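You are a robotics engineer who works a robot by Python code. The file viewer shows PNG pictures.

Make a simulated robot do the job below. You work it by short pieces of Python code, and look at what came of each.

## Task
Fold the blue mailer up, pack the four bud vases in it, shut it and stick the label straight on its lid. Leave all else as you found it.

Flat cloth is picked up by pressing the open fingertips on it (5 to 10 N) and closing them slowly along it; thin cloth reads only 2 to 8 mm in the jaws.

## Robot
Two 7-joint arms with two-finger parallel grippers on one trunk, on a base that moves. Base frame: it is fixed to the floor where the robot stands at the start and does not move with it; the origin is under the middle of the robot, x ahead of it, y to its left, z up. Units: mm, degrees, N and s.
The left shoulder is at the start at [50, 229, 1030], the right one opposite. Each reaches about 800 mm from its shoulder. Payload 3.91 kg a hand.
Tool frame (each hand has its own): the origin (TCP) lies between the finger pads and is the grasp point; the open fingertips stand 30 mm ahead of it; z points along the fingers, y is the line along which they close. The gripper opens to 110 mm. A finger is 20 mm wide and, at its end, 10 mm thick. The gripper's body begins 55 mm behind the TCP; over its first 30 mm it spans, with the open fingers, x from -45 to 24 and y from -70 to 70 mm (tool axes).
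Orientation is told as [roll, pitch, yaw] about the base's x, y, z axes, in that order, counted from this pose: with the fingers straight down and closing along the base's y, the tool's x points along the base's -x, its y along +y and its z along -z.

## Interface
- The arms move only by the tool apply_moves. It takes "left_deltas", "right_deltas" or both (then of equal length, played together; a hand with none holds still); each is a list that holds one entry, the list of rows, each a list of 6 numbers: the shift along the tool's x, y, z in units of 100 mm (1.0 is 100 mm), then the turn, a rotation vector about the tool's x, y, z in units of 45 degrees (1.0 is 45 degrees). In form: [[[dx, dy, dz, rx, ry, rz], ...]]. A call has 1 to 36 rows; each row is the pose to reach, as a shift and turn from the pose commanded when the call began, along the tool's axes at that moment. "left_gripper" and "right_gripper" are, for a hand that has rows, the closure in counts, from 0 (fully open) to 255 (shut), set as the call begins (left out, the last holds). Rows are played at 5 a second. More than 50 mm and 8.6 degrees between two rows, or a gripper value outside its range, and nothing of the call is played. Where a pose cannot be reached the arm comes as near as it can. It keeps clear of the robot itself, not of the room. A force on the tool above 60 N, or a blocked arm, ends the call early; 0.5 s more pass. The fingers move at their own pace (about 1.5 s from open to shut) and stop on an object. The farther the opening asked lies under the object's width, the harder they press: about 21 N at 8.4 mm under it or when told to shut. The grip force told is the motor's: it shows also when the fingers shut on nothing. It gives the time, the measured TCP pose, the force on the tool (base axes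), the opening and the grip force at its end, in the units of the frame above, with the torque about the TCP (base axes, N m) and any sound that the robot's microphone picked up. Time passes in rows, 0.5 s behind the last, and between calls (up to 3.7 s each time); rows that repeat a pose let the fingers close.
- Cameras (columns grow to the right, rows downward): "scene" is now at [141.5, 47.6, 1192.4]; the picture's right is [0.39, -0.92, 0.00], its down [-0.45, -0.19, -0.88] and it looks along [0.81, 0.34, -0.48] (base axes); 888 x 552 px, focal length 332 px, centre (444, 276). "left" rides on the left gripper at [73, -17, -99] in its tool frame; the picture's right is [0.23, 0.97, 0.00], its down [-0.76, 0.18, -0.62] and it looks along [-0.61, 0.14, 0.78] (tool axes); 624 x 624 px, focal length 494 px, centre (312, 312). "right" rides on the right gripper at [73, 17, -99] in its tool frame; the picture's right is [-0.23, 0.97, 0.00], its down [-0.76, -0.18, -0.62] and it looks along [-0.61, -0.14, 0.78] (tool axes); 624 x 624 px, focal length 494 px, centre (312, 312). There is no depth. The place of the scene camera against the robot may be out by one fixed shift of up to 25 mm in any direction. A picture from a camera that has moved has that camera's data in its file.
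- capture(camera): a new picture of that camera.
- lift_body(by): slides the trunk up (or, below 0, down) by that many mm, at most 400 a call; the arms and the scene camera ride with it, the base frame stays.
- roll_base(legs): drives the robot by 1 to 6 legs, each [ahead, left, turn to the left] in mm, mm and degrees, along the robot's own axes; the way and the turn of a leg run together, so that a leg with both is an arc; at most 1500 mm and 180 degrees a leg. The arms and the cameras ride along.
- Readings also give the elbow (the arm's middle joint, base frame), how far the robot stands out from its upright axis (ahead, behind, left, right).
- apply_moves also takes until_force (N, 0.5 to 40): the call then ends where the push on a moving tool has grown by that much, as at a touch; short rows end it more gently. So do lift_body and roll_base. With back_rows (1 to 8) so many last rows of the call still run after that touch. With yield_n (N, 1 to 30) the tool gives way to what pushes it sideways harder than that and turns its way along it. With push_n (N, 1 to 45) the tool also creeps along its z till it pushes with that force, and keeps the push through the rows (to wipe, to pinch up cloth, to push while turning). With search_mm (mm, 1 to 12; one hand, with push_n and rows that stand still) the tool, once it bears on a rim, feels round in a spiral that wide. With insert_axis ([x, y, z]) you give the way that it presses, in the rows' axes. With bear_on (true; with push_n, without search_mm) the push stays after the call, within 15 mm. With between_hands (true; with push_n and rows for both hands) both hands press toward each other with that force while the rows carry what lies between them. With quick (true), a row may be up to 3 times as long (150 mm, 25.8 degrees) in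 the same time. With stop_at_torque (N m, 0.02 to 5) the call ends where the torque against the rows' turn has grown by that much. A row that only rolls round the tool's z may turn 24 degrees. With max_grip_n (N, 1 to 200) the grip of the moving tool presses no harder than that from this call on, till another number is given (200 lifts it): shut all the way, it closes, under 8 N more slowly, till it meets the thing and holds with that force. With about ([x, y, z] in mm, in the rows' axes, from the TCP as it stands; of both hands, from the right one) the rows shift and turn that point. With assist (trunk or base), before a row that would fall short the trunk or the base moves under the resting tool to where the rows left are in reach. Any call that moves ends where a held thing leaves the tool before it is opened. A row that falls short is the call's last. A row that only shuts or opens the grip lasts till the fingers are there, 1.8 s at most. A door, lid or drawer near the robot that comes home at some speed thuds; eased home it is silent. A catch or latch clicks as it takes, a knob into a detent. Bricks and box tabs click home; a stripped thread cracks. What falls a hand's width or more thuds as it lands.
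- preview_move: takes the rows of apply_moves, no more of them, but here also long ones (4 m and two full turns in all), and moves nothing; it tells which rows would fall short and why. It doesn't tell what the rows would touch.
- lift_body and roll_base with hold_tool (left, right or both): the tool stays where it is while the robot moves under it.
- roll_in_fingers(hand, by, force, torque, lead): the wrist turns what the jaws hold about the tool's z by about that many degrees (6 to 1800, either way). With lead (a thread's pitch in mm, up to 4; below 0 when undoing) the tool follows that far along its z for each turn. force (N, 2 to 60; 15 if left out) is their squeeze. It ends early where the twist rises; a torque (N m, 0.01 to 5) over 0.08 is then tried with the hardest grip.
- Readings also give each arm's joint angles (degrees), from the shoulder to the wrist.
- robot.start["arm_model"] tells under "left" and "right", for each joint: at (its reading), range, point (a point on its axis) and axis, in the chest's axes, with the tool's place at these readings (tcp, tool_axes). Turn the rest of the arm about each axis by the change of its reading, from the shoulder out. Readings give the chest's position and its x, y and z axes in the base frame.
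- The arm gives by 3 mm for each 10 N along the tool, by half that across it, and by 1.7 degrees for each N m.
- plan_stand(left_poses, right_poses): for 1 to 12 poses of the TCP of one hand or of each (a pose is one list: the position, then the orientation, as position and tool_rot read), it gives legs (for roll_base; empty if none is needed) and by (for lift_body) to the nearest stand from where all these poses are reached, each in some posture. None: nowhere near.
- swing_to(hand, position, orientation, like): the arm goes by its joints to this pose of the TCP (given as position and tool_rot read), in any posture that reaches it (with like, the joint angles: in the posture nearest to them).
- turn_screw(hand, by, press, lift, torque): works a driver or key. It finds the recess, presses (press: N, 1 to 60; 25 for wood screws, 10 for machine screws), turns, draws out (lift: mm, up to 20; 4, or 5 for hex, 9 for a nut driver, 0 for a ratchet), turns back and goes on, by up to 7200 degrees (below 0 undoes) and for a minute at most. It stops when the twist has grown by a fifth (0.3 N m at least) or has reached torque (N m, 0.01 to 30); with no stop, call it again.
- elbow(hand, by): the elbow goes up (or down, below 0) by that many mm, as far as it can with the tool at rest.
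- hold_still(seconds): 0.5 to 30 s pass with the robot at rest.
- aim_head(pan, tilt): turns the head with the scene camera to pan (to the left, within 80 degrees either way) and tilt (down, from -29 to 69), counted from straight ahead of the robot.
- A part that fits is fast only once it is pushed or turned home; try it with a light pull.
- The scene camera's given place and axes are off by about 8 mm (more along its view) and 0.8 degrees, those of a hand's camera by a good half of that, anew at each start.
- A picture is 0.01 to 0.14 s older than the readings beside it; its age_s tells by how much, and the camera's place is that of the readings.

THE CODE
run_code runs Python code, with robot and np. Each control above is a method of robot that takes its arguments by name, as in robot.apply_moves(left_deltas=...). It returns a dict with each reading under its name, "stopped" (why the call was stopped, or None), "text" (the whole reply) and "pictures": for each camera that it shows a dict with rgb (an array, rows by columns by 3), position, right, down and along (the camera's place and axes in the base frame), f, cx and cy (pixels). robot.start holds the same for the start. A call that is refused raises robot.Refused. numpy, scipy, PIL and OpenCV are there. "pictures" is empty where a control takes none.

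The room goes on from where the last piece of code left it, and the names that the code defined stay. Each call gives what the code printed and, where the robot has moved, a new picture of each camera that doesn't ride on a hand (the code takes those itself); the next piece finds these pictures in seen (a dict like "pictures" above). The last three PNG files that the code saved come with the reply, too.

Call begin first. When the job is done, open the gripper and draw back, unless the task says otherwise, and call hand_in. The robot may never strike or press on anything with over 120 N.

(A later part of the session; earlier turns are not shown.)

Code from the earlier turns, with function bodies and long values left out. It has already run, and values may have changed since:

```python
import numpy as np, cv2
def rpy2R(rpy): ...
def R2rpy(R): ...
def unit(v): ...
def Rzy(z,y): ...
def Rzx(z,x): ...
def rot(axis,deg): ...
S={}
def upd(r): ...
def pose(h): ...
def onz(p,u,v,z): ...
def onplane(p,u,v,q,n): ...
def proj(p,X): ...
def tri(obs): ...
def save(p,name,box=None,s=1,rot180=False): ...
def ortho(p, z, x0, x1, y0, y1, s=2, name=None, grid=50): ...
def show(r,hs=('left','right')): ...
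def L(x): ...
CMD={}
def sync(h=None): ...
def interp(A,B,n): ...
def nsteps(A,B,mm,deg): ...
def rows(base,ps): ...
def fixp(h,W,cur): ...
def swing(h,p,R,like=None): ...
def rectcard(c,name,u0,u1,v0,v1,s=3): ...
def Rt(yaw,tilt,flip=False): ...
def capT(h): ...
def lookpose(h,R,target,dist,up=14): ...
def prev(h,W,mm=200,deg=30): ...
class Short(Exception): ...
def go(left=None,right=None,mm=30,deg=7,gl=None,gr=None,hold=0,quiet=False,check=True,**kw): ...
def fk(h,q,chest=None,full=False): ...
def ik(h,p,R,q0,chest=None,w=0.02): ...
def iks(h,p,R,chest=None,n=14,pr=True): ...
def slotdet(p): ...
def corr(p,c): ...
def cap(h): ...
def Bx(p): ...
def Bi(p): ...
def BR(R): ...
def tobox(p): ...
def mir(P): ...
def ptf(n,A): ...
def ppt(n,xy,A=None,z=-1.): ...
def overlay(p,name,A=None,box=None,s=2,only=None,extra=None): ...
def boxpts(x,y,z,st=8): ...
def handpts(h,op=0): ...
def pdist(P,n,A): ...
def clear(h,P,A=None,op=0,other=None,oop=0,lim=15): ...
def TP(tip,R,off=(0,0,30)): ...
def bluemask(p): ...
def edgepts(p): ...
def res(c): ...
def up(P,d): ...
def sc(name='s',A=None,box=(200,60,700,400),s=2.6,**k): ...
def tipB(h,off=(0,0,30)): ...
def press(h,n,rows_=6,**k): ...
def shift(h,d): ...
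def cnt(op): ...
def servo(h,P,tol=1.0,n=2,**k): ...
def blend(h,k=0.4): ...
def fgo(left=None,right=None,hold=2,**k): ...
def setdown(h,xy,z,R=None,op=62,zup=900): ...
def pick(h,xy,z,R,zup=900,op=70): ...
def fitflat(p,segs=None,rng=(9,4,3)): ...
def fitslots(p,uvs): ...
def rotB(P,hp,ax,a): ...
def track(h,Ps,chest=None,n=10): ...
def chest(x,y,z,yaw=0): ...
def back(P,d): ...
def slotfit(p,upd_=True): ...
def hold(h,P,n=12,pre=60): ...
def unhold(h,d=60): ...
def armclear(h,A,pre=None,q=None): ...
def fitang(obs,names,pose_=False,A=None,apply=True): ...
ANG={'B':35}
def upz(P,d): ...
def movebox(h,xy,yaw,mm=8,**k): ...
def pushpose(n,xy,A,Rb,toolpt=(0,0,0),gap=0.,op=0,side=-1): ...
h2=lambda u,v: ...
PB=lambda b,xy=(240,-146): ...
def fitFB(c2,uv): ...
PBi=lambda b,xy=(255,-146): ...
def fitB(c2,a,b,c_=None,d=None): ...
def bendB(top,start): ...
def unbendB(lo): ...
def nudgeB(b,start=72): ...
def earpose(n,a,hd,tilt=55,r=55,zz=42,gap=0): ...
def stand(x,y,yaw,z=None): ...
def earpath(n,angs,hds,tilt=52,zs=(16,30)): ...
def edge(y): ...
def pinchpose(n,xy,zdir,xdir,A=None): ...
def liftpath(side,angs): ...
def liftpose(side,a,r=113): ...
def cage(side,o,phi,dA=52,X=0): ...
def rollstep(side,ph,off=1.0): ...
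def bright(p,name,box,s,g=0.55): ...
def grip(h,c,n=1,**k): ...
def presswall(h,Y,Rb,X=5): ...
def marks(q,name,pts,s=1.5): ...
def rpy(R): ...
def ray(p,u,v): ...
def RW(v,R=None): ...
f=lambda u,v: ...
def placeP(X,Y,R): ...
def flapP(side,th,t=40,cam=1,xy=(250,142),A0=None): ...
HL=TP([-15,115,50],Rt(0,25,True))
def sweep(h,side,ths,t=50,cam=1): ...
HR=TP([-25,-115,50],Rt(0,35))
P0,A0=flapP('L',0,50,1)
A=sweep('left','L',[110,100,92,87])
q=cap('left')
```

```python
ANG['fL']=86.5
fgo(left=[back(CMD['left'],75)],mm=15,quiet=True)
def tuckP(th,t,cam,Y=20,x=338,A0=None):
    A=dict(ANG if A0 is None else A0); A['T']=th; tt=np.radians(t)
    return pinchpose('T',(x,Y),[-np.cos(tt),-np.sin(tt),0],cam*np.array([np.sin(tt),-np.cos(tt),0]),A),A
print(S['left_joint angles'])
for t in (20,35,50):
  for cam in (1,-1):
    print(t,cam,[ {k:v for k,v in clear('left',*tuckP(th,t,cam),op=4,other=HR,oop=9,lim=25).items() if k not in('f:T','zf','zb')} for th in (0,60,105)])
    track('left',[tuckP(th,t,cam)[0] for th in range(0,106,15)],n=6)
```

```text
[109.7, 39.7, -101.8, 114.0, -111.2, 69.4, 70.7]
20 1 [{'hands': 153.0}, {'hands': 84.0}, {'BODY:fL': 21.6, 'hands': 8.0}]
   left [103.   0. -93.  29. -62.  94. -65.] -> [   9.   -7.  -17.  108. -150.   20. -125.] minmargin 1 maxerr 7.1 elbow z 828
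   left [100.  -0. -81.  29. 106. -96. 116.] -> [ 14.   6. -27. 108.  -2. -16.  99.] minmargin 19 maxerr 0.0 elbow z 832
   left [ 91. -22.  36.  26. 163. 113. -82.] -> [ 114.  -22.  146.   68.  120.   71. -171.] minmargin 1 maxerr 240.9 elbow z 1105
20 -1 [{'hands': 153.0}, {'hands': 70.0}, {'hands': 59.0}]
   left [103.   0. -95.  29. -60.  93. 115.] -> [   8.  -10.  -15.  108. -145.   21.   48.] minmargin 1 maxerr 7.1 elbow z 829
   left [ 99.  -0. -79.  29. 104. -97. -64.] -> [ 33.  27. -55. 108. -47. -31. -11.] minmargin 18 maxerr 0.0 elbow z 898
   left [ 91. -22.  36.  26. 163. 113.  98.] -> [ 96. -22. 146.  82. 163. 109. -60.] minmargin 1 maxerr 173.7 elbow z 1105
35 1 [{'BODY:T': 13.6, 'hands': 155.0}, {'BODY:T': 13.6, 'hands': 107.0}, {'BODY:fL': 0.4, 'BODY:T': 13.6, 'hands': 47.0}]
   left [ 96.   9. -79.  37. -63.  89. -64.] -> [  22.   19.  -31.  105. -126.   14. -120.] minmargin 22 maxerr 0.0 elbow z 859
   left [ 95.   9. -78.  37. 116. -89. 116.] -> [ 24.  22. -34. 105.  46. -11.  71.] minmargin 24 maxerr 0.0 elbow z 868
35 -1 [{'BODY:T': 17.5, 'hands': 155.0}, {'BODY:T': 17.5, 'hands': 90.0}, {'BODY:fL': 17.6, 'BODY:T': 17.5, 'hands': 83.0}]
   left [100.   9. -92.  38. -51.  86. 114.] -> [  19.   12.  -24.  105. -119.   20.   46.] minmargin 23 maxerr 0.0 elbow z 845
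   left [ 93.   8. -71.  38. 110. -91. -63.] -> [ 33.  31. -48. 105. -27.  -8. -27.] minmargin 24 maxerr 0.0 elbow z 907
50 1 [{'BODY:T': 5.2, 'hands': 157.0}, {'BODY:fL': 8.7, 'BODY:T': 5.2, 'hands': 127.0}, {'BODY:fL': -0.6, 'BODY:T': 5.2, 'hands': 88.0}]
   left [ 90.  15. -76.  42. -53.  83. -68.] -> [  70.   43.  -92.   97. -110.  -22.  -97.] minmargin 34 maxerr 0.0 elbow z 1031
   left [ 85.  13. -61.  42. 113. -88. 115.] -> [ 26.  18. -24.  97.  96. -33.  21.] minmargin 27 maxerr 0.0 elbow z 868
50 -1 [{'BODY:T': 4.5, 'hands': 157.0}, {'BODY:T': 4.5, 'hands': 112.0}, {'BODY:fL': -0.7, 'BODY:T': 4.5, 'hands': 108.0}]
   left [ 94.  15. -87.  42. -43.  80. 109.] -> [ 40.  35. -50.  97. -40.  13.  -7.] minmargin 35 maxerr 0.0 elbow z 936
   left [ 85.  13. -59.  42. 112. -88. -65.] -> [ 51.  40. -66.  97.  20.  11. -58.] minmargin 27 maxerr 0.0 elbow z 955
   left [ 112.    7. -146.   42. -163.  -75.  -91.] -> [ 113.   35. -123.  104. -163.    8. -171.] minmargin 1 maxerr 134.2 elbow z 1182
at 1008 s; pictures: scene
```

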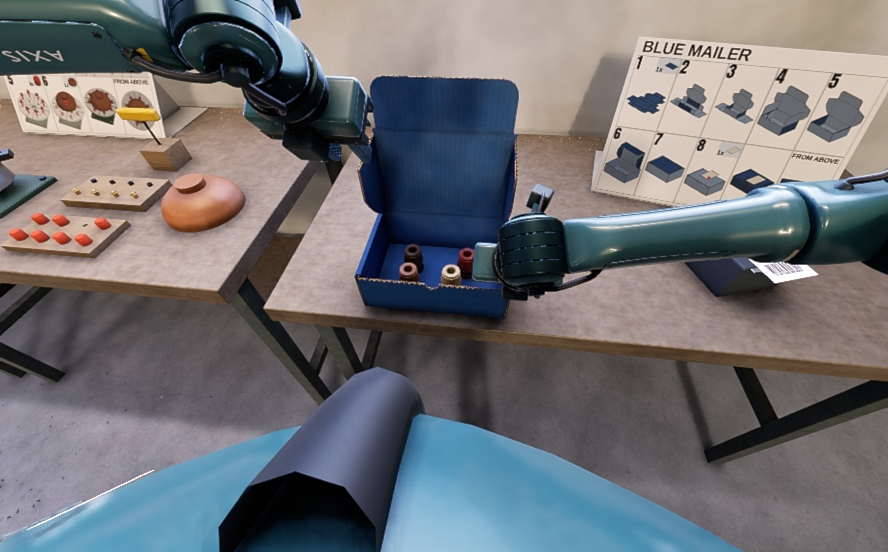

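```python
TK=lambda th:tuckP(th,33,-1,Y=15,x=343)
print([ {k:v for k,v in clear('left',*TK(th),op=4,other=HR,oop=9,lim=30).items() if k not in('f:T','zf','zb')} for th in (0,60,80,97)])
P0,A0=TK(0)
W=[(np.array([690,440,1110]),CMD['left'][1]),(np.array([720,400,1150]),P0[1]),back(P0,65)]
print(Bi(back(P0,65)[0]),clear('left',back(P0,65),op=30,lim=40))
print(prev('left',W+[P0])['text'])
fgo(left=W,gl=cnt(30))
q=cap('left'); overlay(q,'l',s=1.5)
```

```text
[{'BODY:T': 23.7, 'hands': 153.0}, {'BODY:T': 23.7, 'hands': 83.0}, {'BODY:T': 23.7, 'hands': 72.0}, {'BODY:T': 23.7, 'hands': 71.0}]
[ 92.4  66.7 344.3] {'zf': 312.8, 'zb': 358.0}
every row is in reach
every row is in reach
t 1013.7 stopped: None
  left [808.3, 373.3, 1124.4] [-2.9, -32.9, -87.0] F [0.9, 0.5, -0.6] open 30.4 0.0 q [105.4, 4.4, -90.5, 22.7, -51.8, 97.5, 109.5]
at 1014 s; pictures: scene, l.png
```

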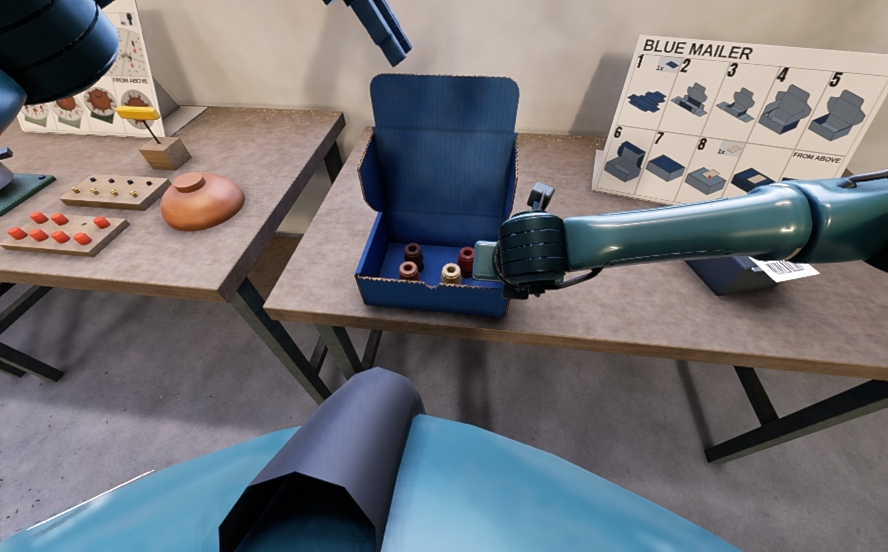

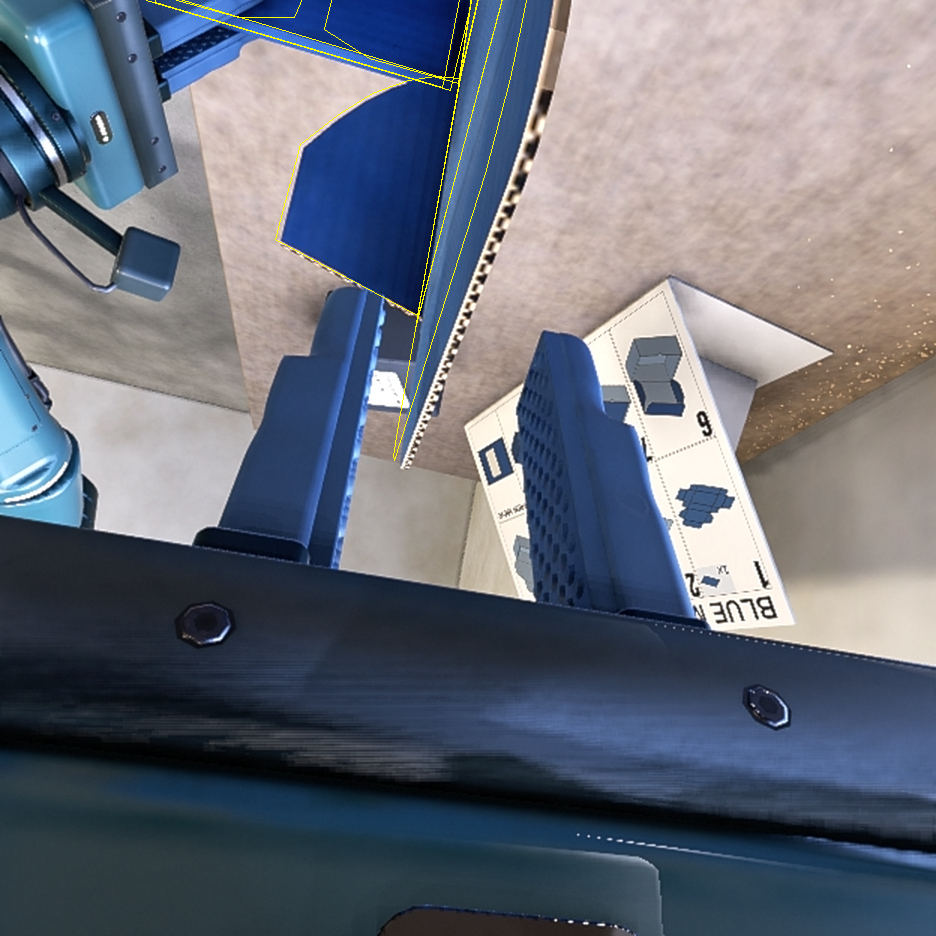

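```python
fgo(left=[back(P0,60),P0],gl=cnt(42),mm=10,quiet=True)
grip('left',cnt(7),n=5,max_grip_n=14); grip('left',255,n=3)
def sweepT(ths):
    for th in ths:
        P,A=TK(th); h='left'
        r=go(left=[P],mm=8,deg=4,quiet=True)
        print(th,'F',S[h+'_force'],'T',S[h+'_ft_torque'],'op',S[h+'_opening'],'holder',S['right_force'],S['left_elbow'],r['stopped'])
        if r['stopped'] or np.linalg.norm(S[h+'_force'])>14: break
    return A
A=sweepT([10,20,30,40,50,60,70])
p=sc('s',A,box=(280,40,640,330),s=3.2)
```

```text
t 1017.8 stopped: None
  left [808.4, 338.0, 1072.2] [-2.9, -32.9, -87.0] F [0.1, 0.1, -0.2] open 7.3 0.1 q [100.8, 6.6, -91.1, 34.6, -52.9, 88.0, 114.4]
t 1019.0 stopped: None
  left [808.7, 338.0, 1072.2] [-2.8, -32.8, -87.1] F [-0.2, -0.1, -0.9] open 2.6 12.6 q [100.8, 6.6, -91.1, 34.6, -52.9, 87.9, 114.4]
10 F [-0.7, -0.7, 0.1] T [0.06, 0.19, -0.05] op 2.5 holder [0.8, 0.6, 0.3] [509.7, 579.7, 1190.9] None
20 F [-1.1, -1.0, 2.5] T [-0.01, 0.23, -0.02] op 2.5 holder [1.0, 0.1, -0.1] [493.3, 616.1, 1193.6] None
30 F [-0.7, -1.6, 2.5] T [0.02, 0.27, -0.06] op 2.5 holder [0.8, 1.0, 0.4] [477.1, 640.6, 1197.3] None
40 F [-0.9, -1.5, 2.4] T [0.13, 0.19, 0.02] op 2.5 holder [1.0, 1.0, 0.3] [464.6, 656.3, 1195.6] None
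50 F [-1.3, -0.5, 3.3] T [0.06, 0.13, 0.0] op 2.5 holder [0.8, 1.5, 0.2] [453.4, 669.0, 1199.5] None
60 F [-0.9, -3.0, 3.6] T [0.12, 0.13, 0.1] op 2.5 holder [0.2, 2.0, 0.6] [448.0, 686.0, 1159.1] None
70 F [-1.2, -1.7, 2.7] T [0.07, 0.14, 0.03] op 2.5 holder [0.6, 1.4, -0.8] [436.8, 692.2, 1100.6] None
at 1026 s; pictures: scene, s.png
```

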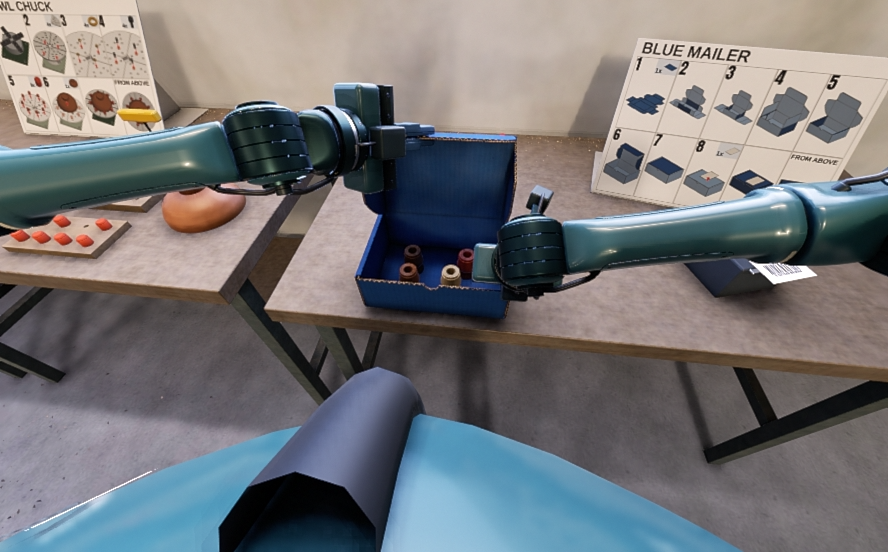

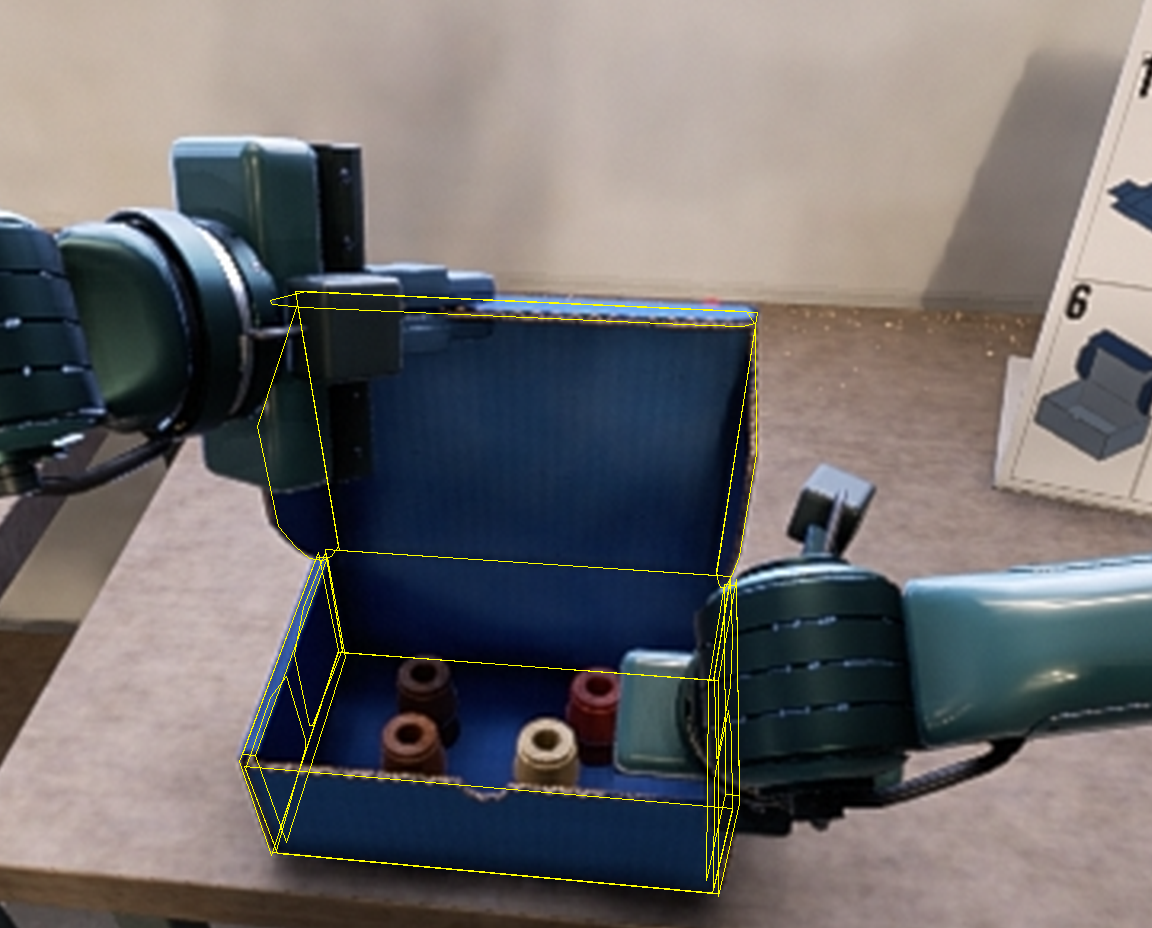

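```python
A=sweepT([78,86,92])
A=sweepT([82,72,64,60])
grip('left',cnt(36),n=4)
q=cap('left'); overlay(q,'l',A,s=1.5)
fgo(left=[back(CMD['left'],70)],mm=15,quiet=True)
p=sc('s',A,box=(280,40,640,330),s=3.2)
```

```text
78 F [-1.7, -1.5, 2.5] T [0.01, 0.06, 0.01] op 2.5 holder [0.5, 0.4, -0.4] [425.2, 690.7, 1035.9] None
86 F [-1.4, -1.5, 2.2] T [-0.02, 0.06, -0.13] op 2.5 holder [1.3, -0.2, 0.6] [393.3, 650.0, 935.3] None
92 F [-0.8, -2.3, 2.7] T [-0.05, 0.05, -0.23] op 2.5 holder [-0.3, 0.4, 0.3] [374.5, 624.2, 900.4] None
82 F [-0.7, -1.7, 1.8] T [0.0, 0.01, -0.23] op 2.5 holder [1.4, 2.4, 0.3] [388.1, 624.0, 914.1] None
72 F [0.7, -1.9, 1.8] T [0.0, -0.03, 0.03] op 2.5 holder [0.6, 1.0, -0.5] [411.6, 625.6, 933.0] None
64 F [0.5, -2.1, 1.5] T [-0.1, -0.07, -0.01] op 2.5 holder [1.2, 2.0, -0.7] [432.8, 620.2, 950.7] None
60 F [0.2, -1.2, 1.6] T [0.0, -0.07, -0.01] op 2.5 holder [0.1, 1.9, -0.3] [441.8, 617.2, 957.8] None
t 1033.5 stopped: None
  left [752.1, 337.3, 1042.7] [62.1, -16.9, -117.5] F [0.4, -0.3, -0.6] open 36.0 0.0 q [51.4, 25.1, -40.1, 108.8, -133.2, 63.9, 121.5]
at 1035 s; pictures: scene, l.png, s.png
```

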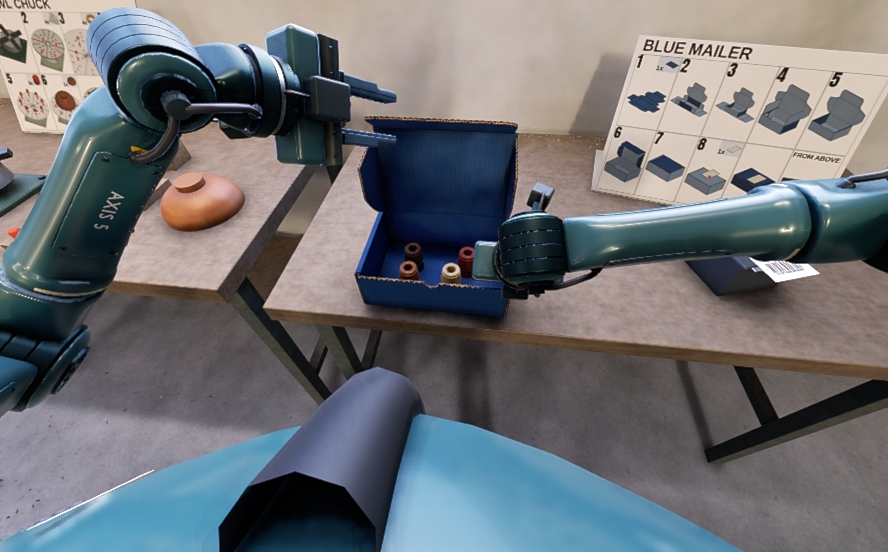

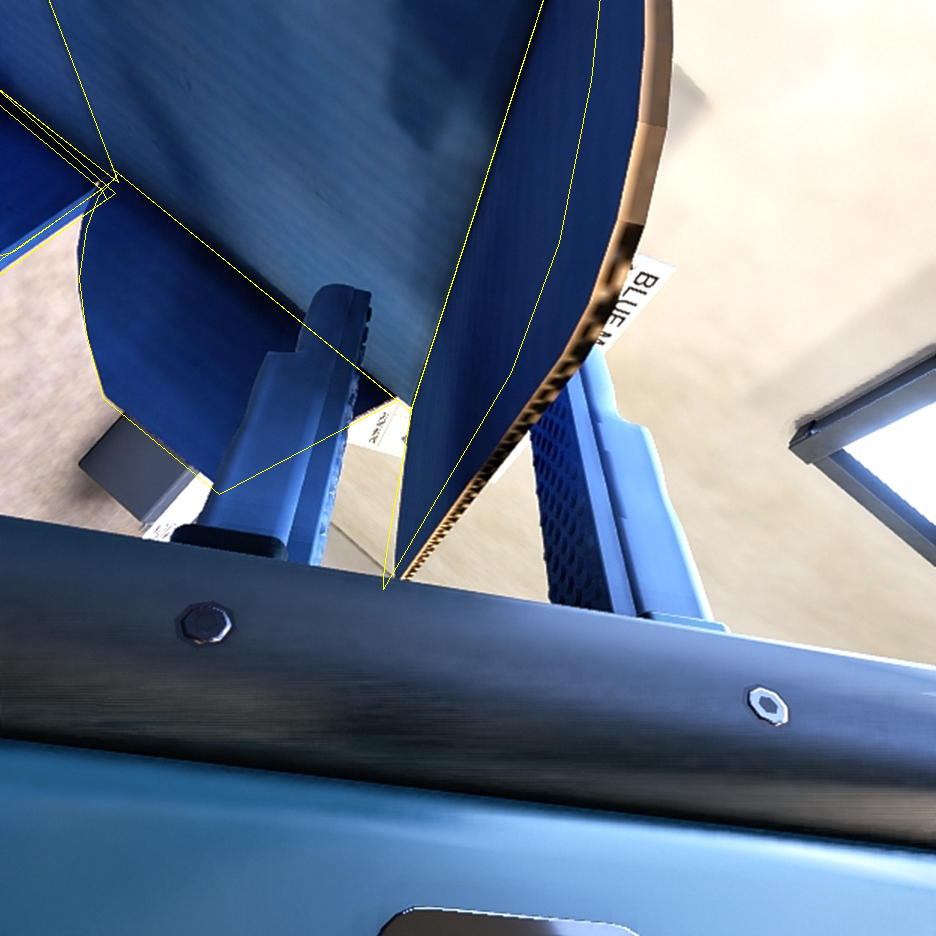

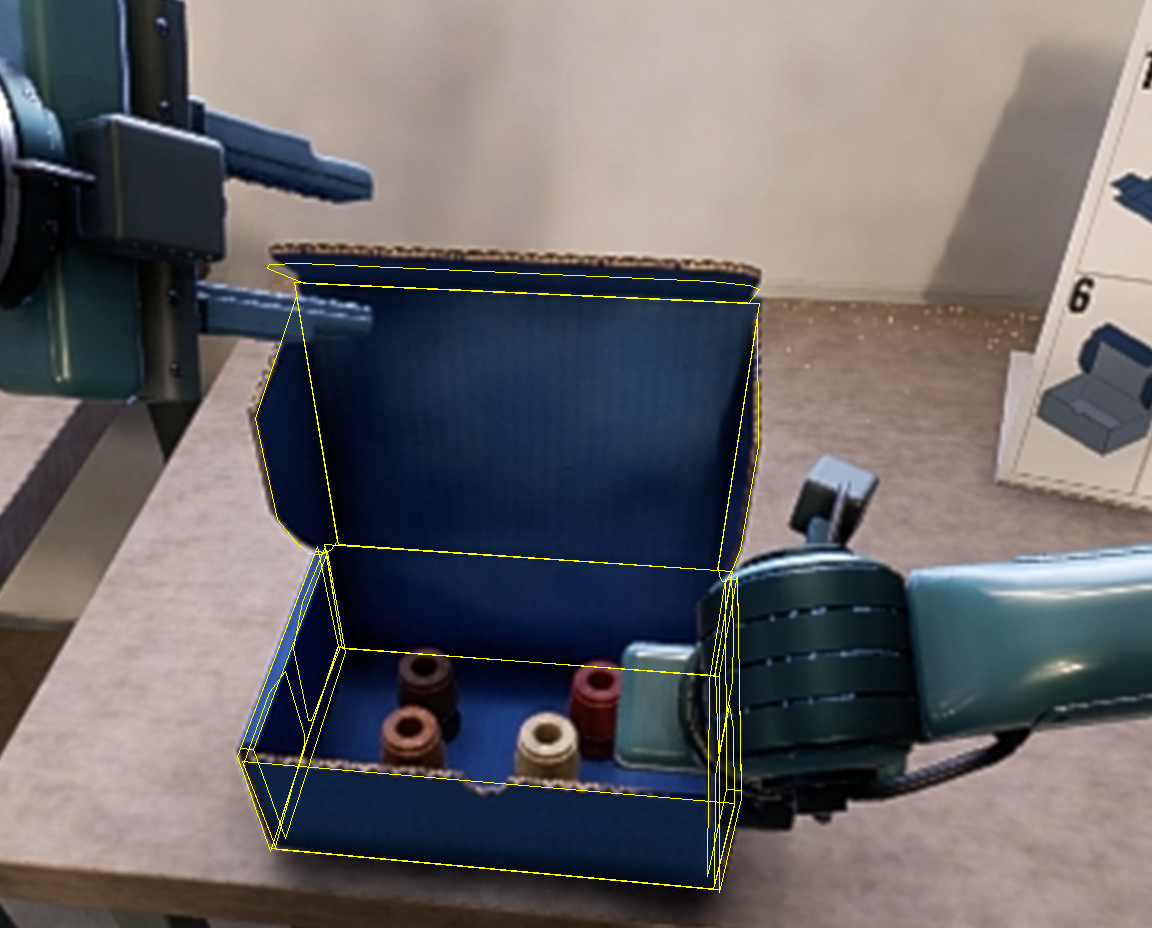

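```python
ANG['T']=53
def cageT(al,th,d1=45,d2=45,Y=-44,l=8,zo=-2.9):
    A=dict(ANG); A['lid']=180-al-A['B']; A['T']=th
    a=ppt('lid',(304.5-d1,Y),A,z=zo); b=ppt('T',(304.5+d2,Y),A,z=zo); ap=ppt('T',(304.5,Y),A,z=zo)
    op=np.linalg.norm(b-a); y=(b-a)/op; m=(a+b)/2; n=ap-m; n=unit(n-(n@y)*y); ll=np.radians(l); Yv=np.array([0,1.,0])
    z=np.cos(ll)*Yv-np.sin(ll)*n; x=np.cos(ll)*n+np.sin(ll)*Yv
    return TP(m+10*x,Rzx(z,x)),op,A
path=[(92,53),(82,58),(72,68),(62,78),(54,88),(46,98),(40,105),(32,105),(24,105)]
for al,th in path:
    P,op,A=cageT(al,th); tip=ppt('T',(376.5,0),A,z=-2.9)
    print(al,th,round(op,1),np.round(tip),np.round(P[0]),clear('right',P,A,op=op,lim=20))
track('right',[cageT(*k)[0] for k in path],n=8); print(S['right_joint angles'])
```

```text
92 53 82.2 [ 32.   0. 273.] [ 804.  235. 1006.] {'f:lid': 0.9, 'BODY:lid': 18.6, 'f:fR': 8.9, 'BODY:fR': 19.2, 'f:T': 0.9, 'zf': 169.0, 'zb': 145.0}
82 58 80.6 [ -4.   0. 256.] [ 777.  234. 1003.] {'f:lid': 0.9, 'BODY:lid': 18.3, 'f:fR': 8.7, 'BODY:fR': 19.1, 'f:T': 0.9, 'zf': 170.7, 'zb': 143.0}
72 68 76.7 [-36.   0. 226.] [751. 233. 993.] {'f:lid': 0.9, 'BODY:lid': 18.2, 'f:fR': 8.3, 'BODY:fR': 18.5, 'f:T': 0.9, 'zf': 170.3, 'zb': 139.0}
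62 78 72.3 [-58.   0. 191.] [728. 233. 979.] {'f:lid': 0.9, 'BODY:lid': 17.4, 'f:fR': 7.9, 'BODY:fR': 18.2, 'f:T': 0.9, 'zf': 166.1, 'zb': 136.0}
54 88 67.4 [-67.   0. 159.] [712. 232. 964.] {'f:lid': 0.9, 'BODY:lid': 17.1, 'f:fR': 7.4, 'BODY:fR': 18.0, 'f:T': 0.9, 'zf': 160.8, 'zb': 134.0}
46 98 61.9 [-68.   0. 129.] [700. 232. 947.] {'f:lid': 0.9, 'BODY:lid': 16.8, 'f:fR': 6.9, 'BODY:fR': 17.6, 'f:T': 0.9, 'zf': 149.6, 'zb': 125.0}
40 105 57.8 [-65.   0. 108.] [693. 232. 934.] {'f:lid': 0.9, 'BODY:lid': 16.3, 'f:fR': 6.5, 'BODY:fR': 17.4, 'f:T': 0.9, 'zf': 130.8, 'zb': 102.0}
32 105 57.8 [-68.   0.  88.] [683. 232. 918.] {'BODY:F': 17.0, 'BODY:eFR': 17.5, 'BODY:oR': 14.5, 'BODY:sR': 14.7, 'f:lid': 0.9, 'BODY:lid': 16.3, 'f:fR': 6.5, 'BODY:fR': 17.4, 'f:T': 0.9, 'zf': 110.1, 'zb': 78.0}
24 105 57.8 [-68.   0.  67.] [676. 232. 901.] {'BODY:F': 14.5, 'BODY:eFR': 14.5, 'BODY:oR': 11.4, 'BODY:sR': 11.5, 'BODY:iR': 18.0, 'f:lid': 0.9, 'BODY:lid': 16.3, 'f:fR': 6.5, 'BODY:fR': 17.4, 'f:T': 0.9, 'zf': 88.7, 'zb': 54.0}
   right [ 65.  30. -60.  58. -32.  69. -21.] -> [  23.   35.  -33.   99.  -65.   50. -101.] minmargin 45 maxerr 0.0 elbow z 894
   right [ 58.  25. -43.  58. 133. -74. 165.] -> [ 17.  25. -20.  99. 103. -61.  83.] minmargin 7 maxerr 0.0 elbow z 861
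[81.1, 34.3, -103.1, 118.3, -140.5, 81.8, 99.6]
at 1035 s; pictures: none, as the robot has not moved
```

```python
Ro=BR(Rt(-90,40,True))
OBS=(Bx([-40,225,185]),Ro)
fgo(left=[(np.array([660,470,1080]),CMD['left'][1]),(np.array([670,530,1040]),Ro),OBS],gl=0)
print(S['left_elbow'])
grip('right',cnt(36),n=3)
fgo(right=[back(HR,95)],mm=15,quiet=True)
P,op,A=cageT(92,53)
W=[(np.array([620,90,980]),HR[1]),(np.array([740,90,1010]),P[1]),back(P,90)]
print(prev('right',W+[P])['text'])
fgo(right=W,gr=cnt(104)); print(S['right_elbow'])
q=cap('right'); overlay(q,'r',s=1.5)
ql=cap('left'); overlay(ql,'l',s=1.5)
```

```text
t 1038.8 stopped: None
  left [672.3, 529.3, 966.2] [0.4, -40.2, -88.8] F [-0.2, -0.2, 0.5] open 109.8 0.0 q [54.6, 45.4, -36.7, 84.7, -79.7, 96.7, 115.4]
[390.7, 703.3, 1012.5]
t 1040.0 stopped: None
  right [680.6, 189.6, 856.0] [0.0, 34.9, -178.7] F [0.6, -0.5, 0.0] open 36.0 0.1 q [80.8, 34.2, -103.3, 118.1, -140.9, 81.6, 99.7]
every row is in reach
every row is in reach
t 1046.9 stopped: None
  right [815.9, 145.6, 1010.3] [-86.2, 24.3, -169.8] F [-0.5, 0.0, -0.4] open 103.7 0.1 q [72.7, 38.7, -74.7, 52.6, -15.8, 77.7, -28.4]
[559.0, -131.1, 1053.2]
at 1047 s; pictures: scene, r.png, l.png
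```

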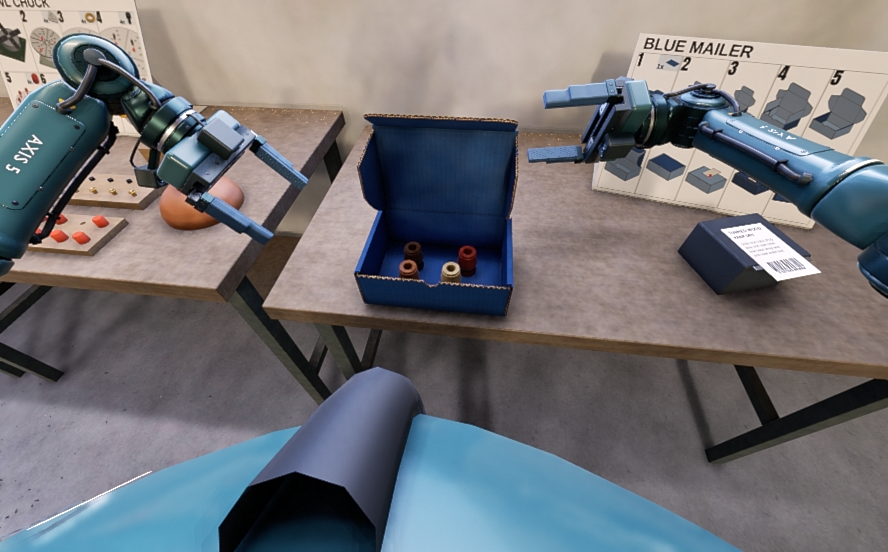

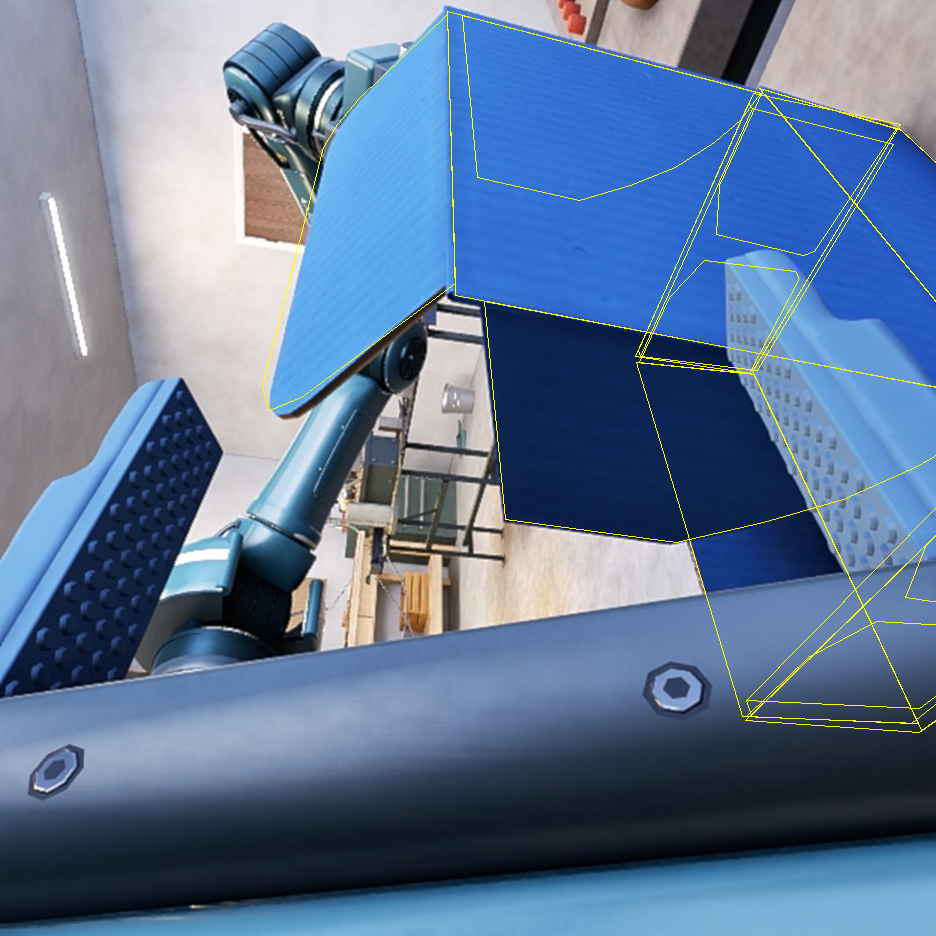

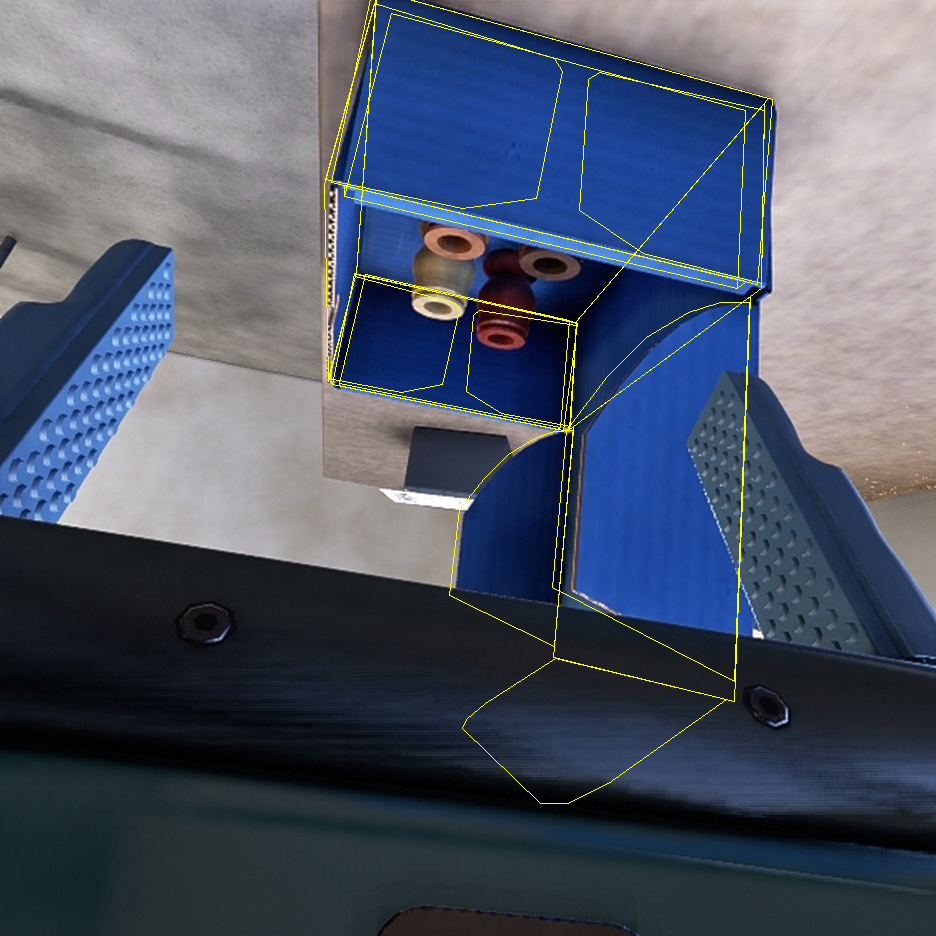

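```python
ANG['lid']=-1.0; ANG['T']=54
P,op,A=cageT(94.5,54)
Po=(P[0]+P[1][:,0]*14,P[1])
fgo(right=[back(Po,80),Po],gr=cnt(op+4),mm=12)
def cstep(al,th,**k):
    P,op,A=cageT(al,th,**k)
    r=go(right=[P],gr=cnt(op),mm=5,deg=3,hold=1,quiet=True)
    print((al,th),'op',round(op,1),S['right_opening'],'grip',S['right_grasp_force'],'F',S['right_force'],r['stopped']); return A
grip('right',255*0+cnt(op),n=2,max_grip_n=200)
for k in [(94.5,54),(88,56),(82,59),(76,64)]: A=cstep(*k)
q=cap('right'); overlay(q,'r',A,s=1.5)
ql=cap('left'); overlay(ql,'l',A,s=1.5)
p=sc('s',A,box=(280,40,640,330),s=3.2)
```

```text
t 1049.1 stopped: None
  right [822.7, 237.2, 1011.0] [-86.9, 22.2, -170.0] F [0.0, -0.8, -0.4] open 85.9 0.0 q [74.2, 28.3, -77.1, 50.1, -15.2, 69.9, -26.5]
t 1049.7 stopped: None
  right [823.1, 236.5, 1011.8] [-86.9, 22.2, -170.0] F [-0.3, 0.3, 1.0] open 81.5 0.0 q [74.1, 28.4, -77.1, 50.1, -15.2, 70.0, -26.5]
(94.5, 54) op 81.9 81.5 grip 0.1 F [0.5, -0.5, 0.3] None
(88, 56) op 81.2 81.9 grip 0.2 F [-0.6, -0.3, -0.1] None
(82, 59) op 80.2 80.1 grip 0.3 F [1.0, 0.6, 0.9] None
(76, 64) op 78.3 78.5 grip 0.5 F [0.0, -0.4, 0.6] None
at 1054 s; pictures: scene, r.png, l.png, s.png
```

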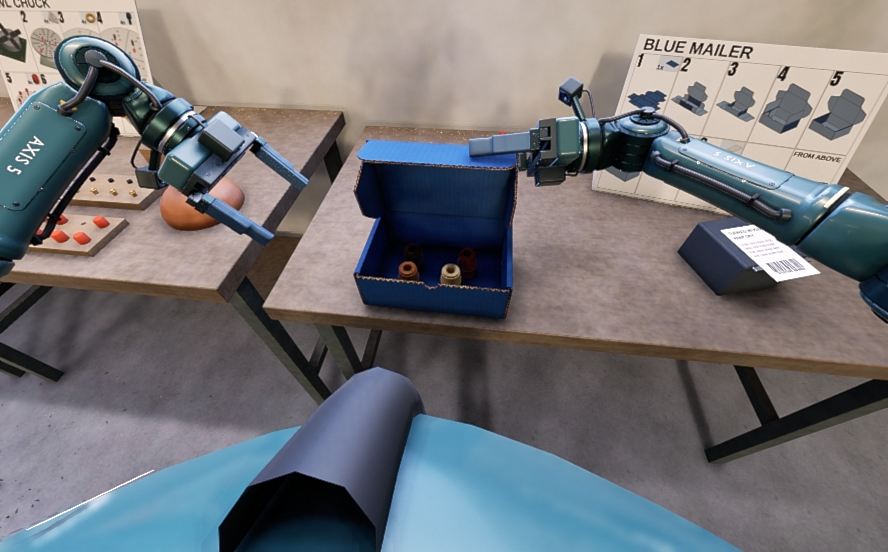

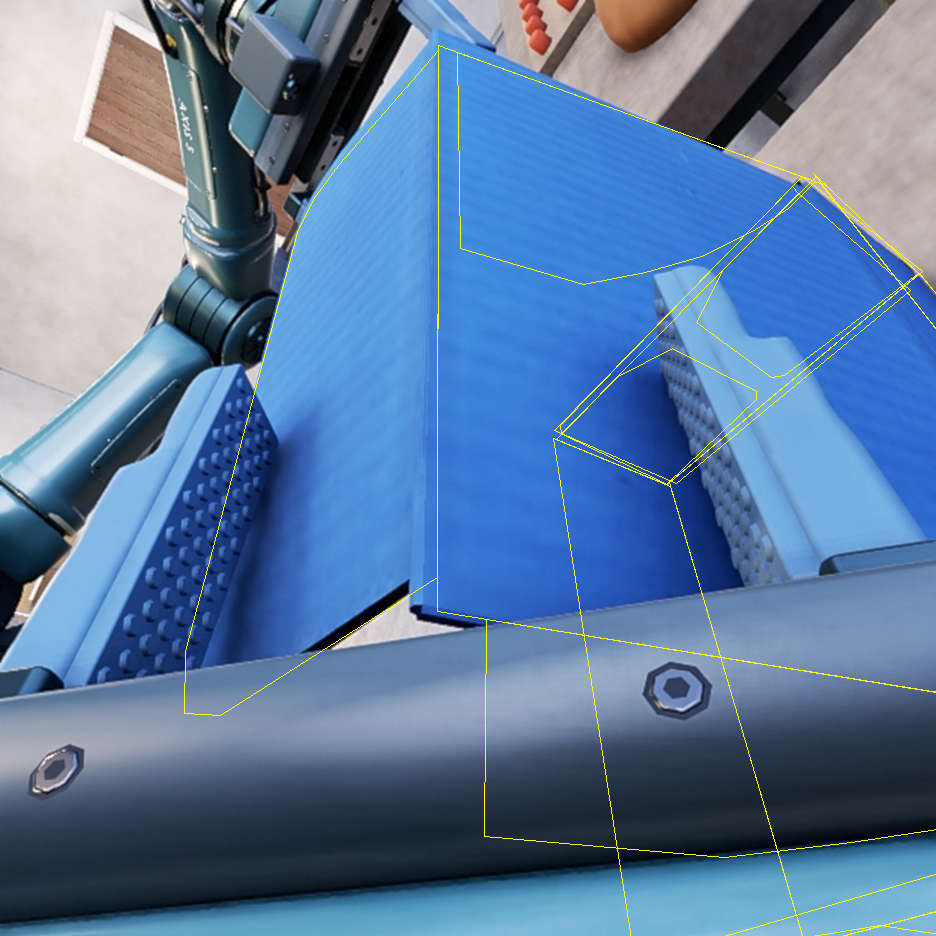

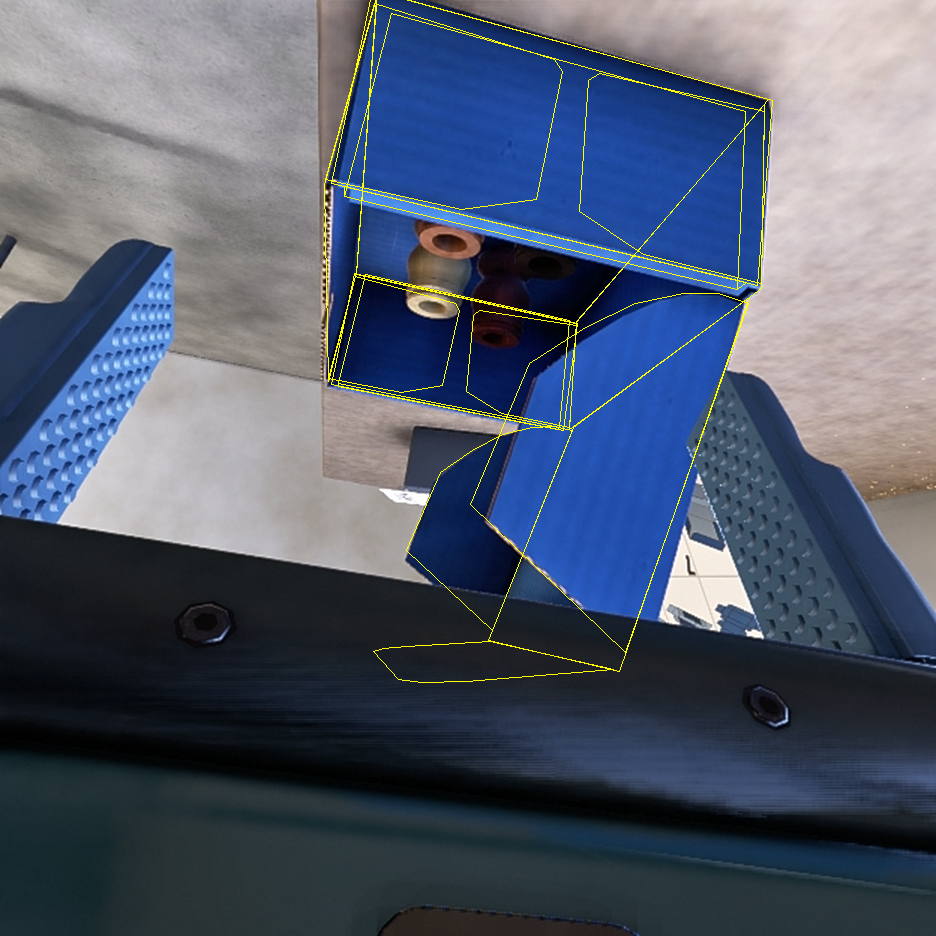

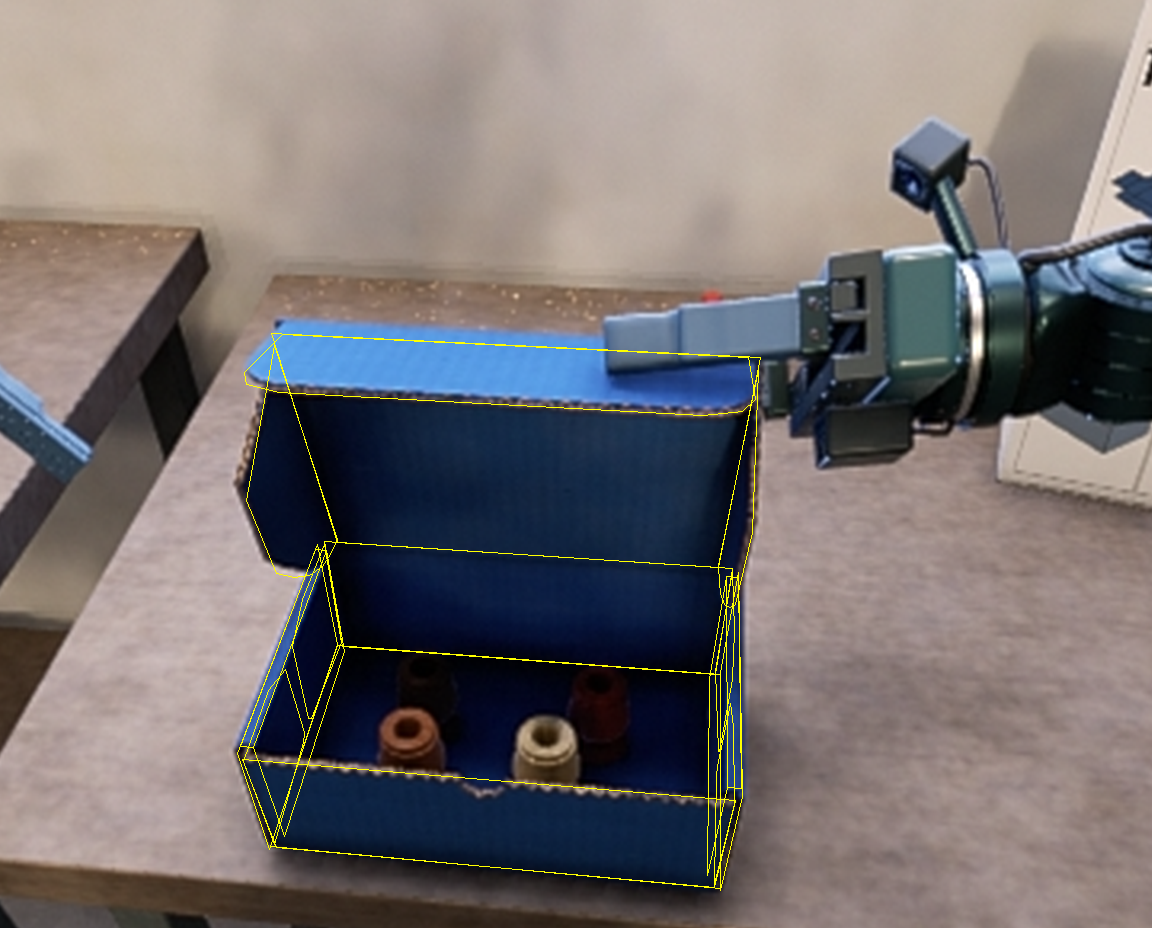

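```python
for k in [(72,72),(68,78),(64,83),(60,87)]: A=cstep(*k)
ql=cap('left'); overlay(ql,'l',A,s=1.5)
p=cap('scene'); bright(p,'s',(330,130,560,330),5)
q=cap('right'); overlay(q,'r',A,s=1.5)
```

```text
(72, 72) op 75.0 75.8 grip 0.9 F [-0.5, 0.1, 1.9] None
  !! err right [1.2 1.  3. ] 0.4
(68, 78) op 72.3 73.1 grip 1.1 F [0.0, 0.8, 2.8] None
(64, 83) op 69.9 70.6 grip 0.8 F [-0.6, 1.0, 3.0] None
(60, 87) op 67.9 68.0 grip 0.7 F [1.6, 0.2, 5.6] None
at 1058 s; pictures: scene, l.png, s.png, r.png
```

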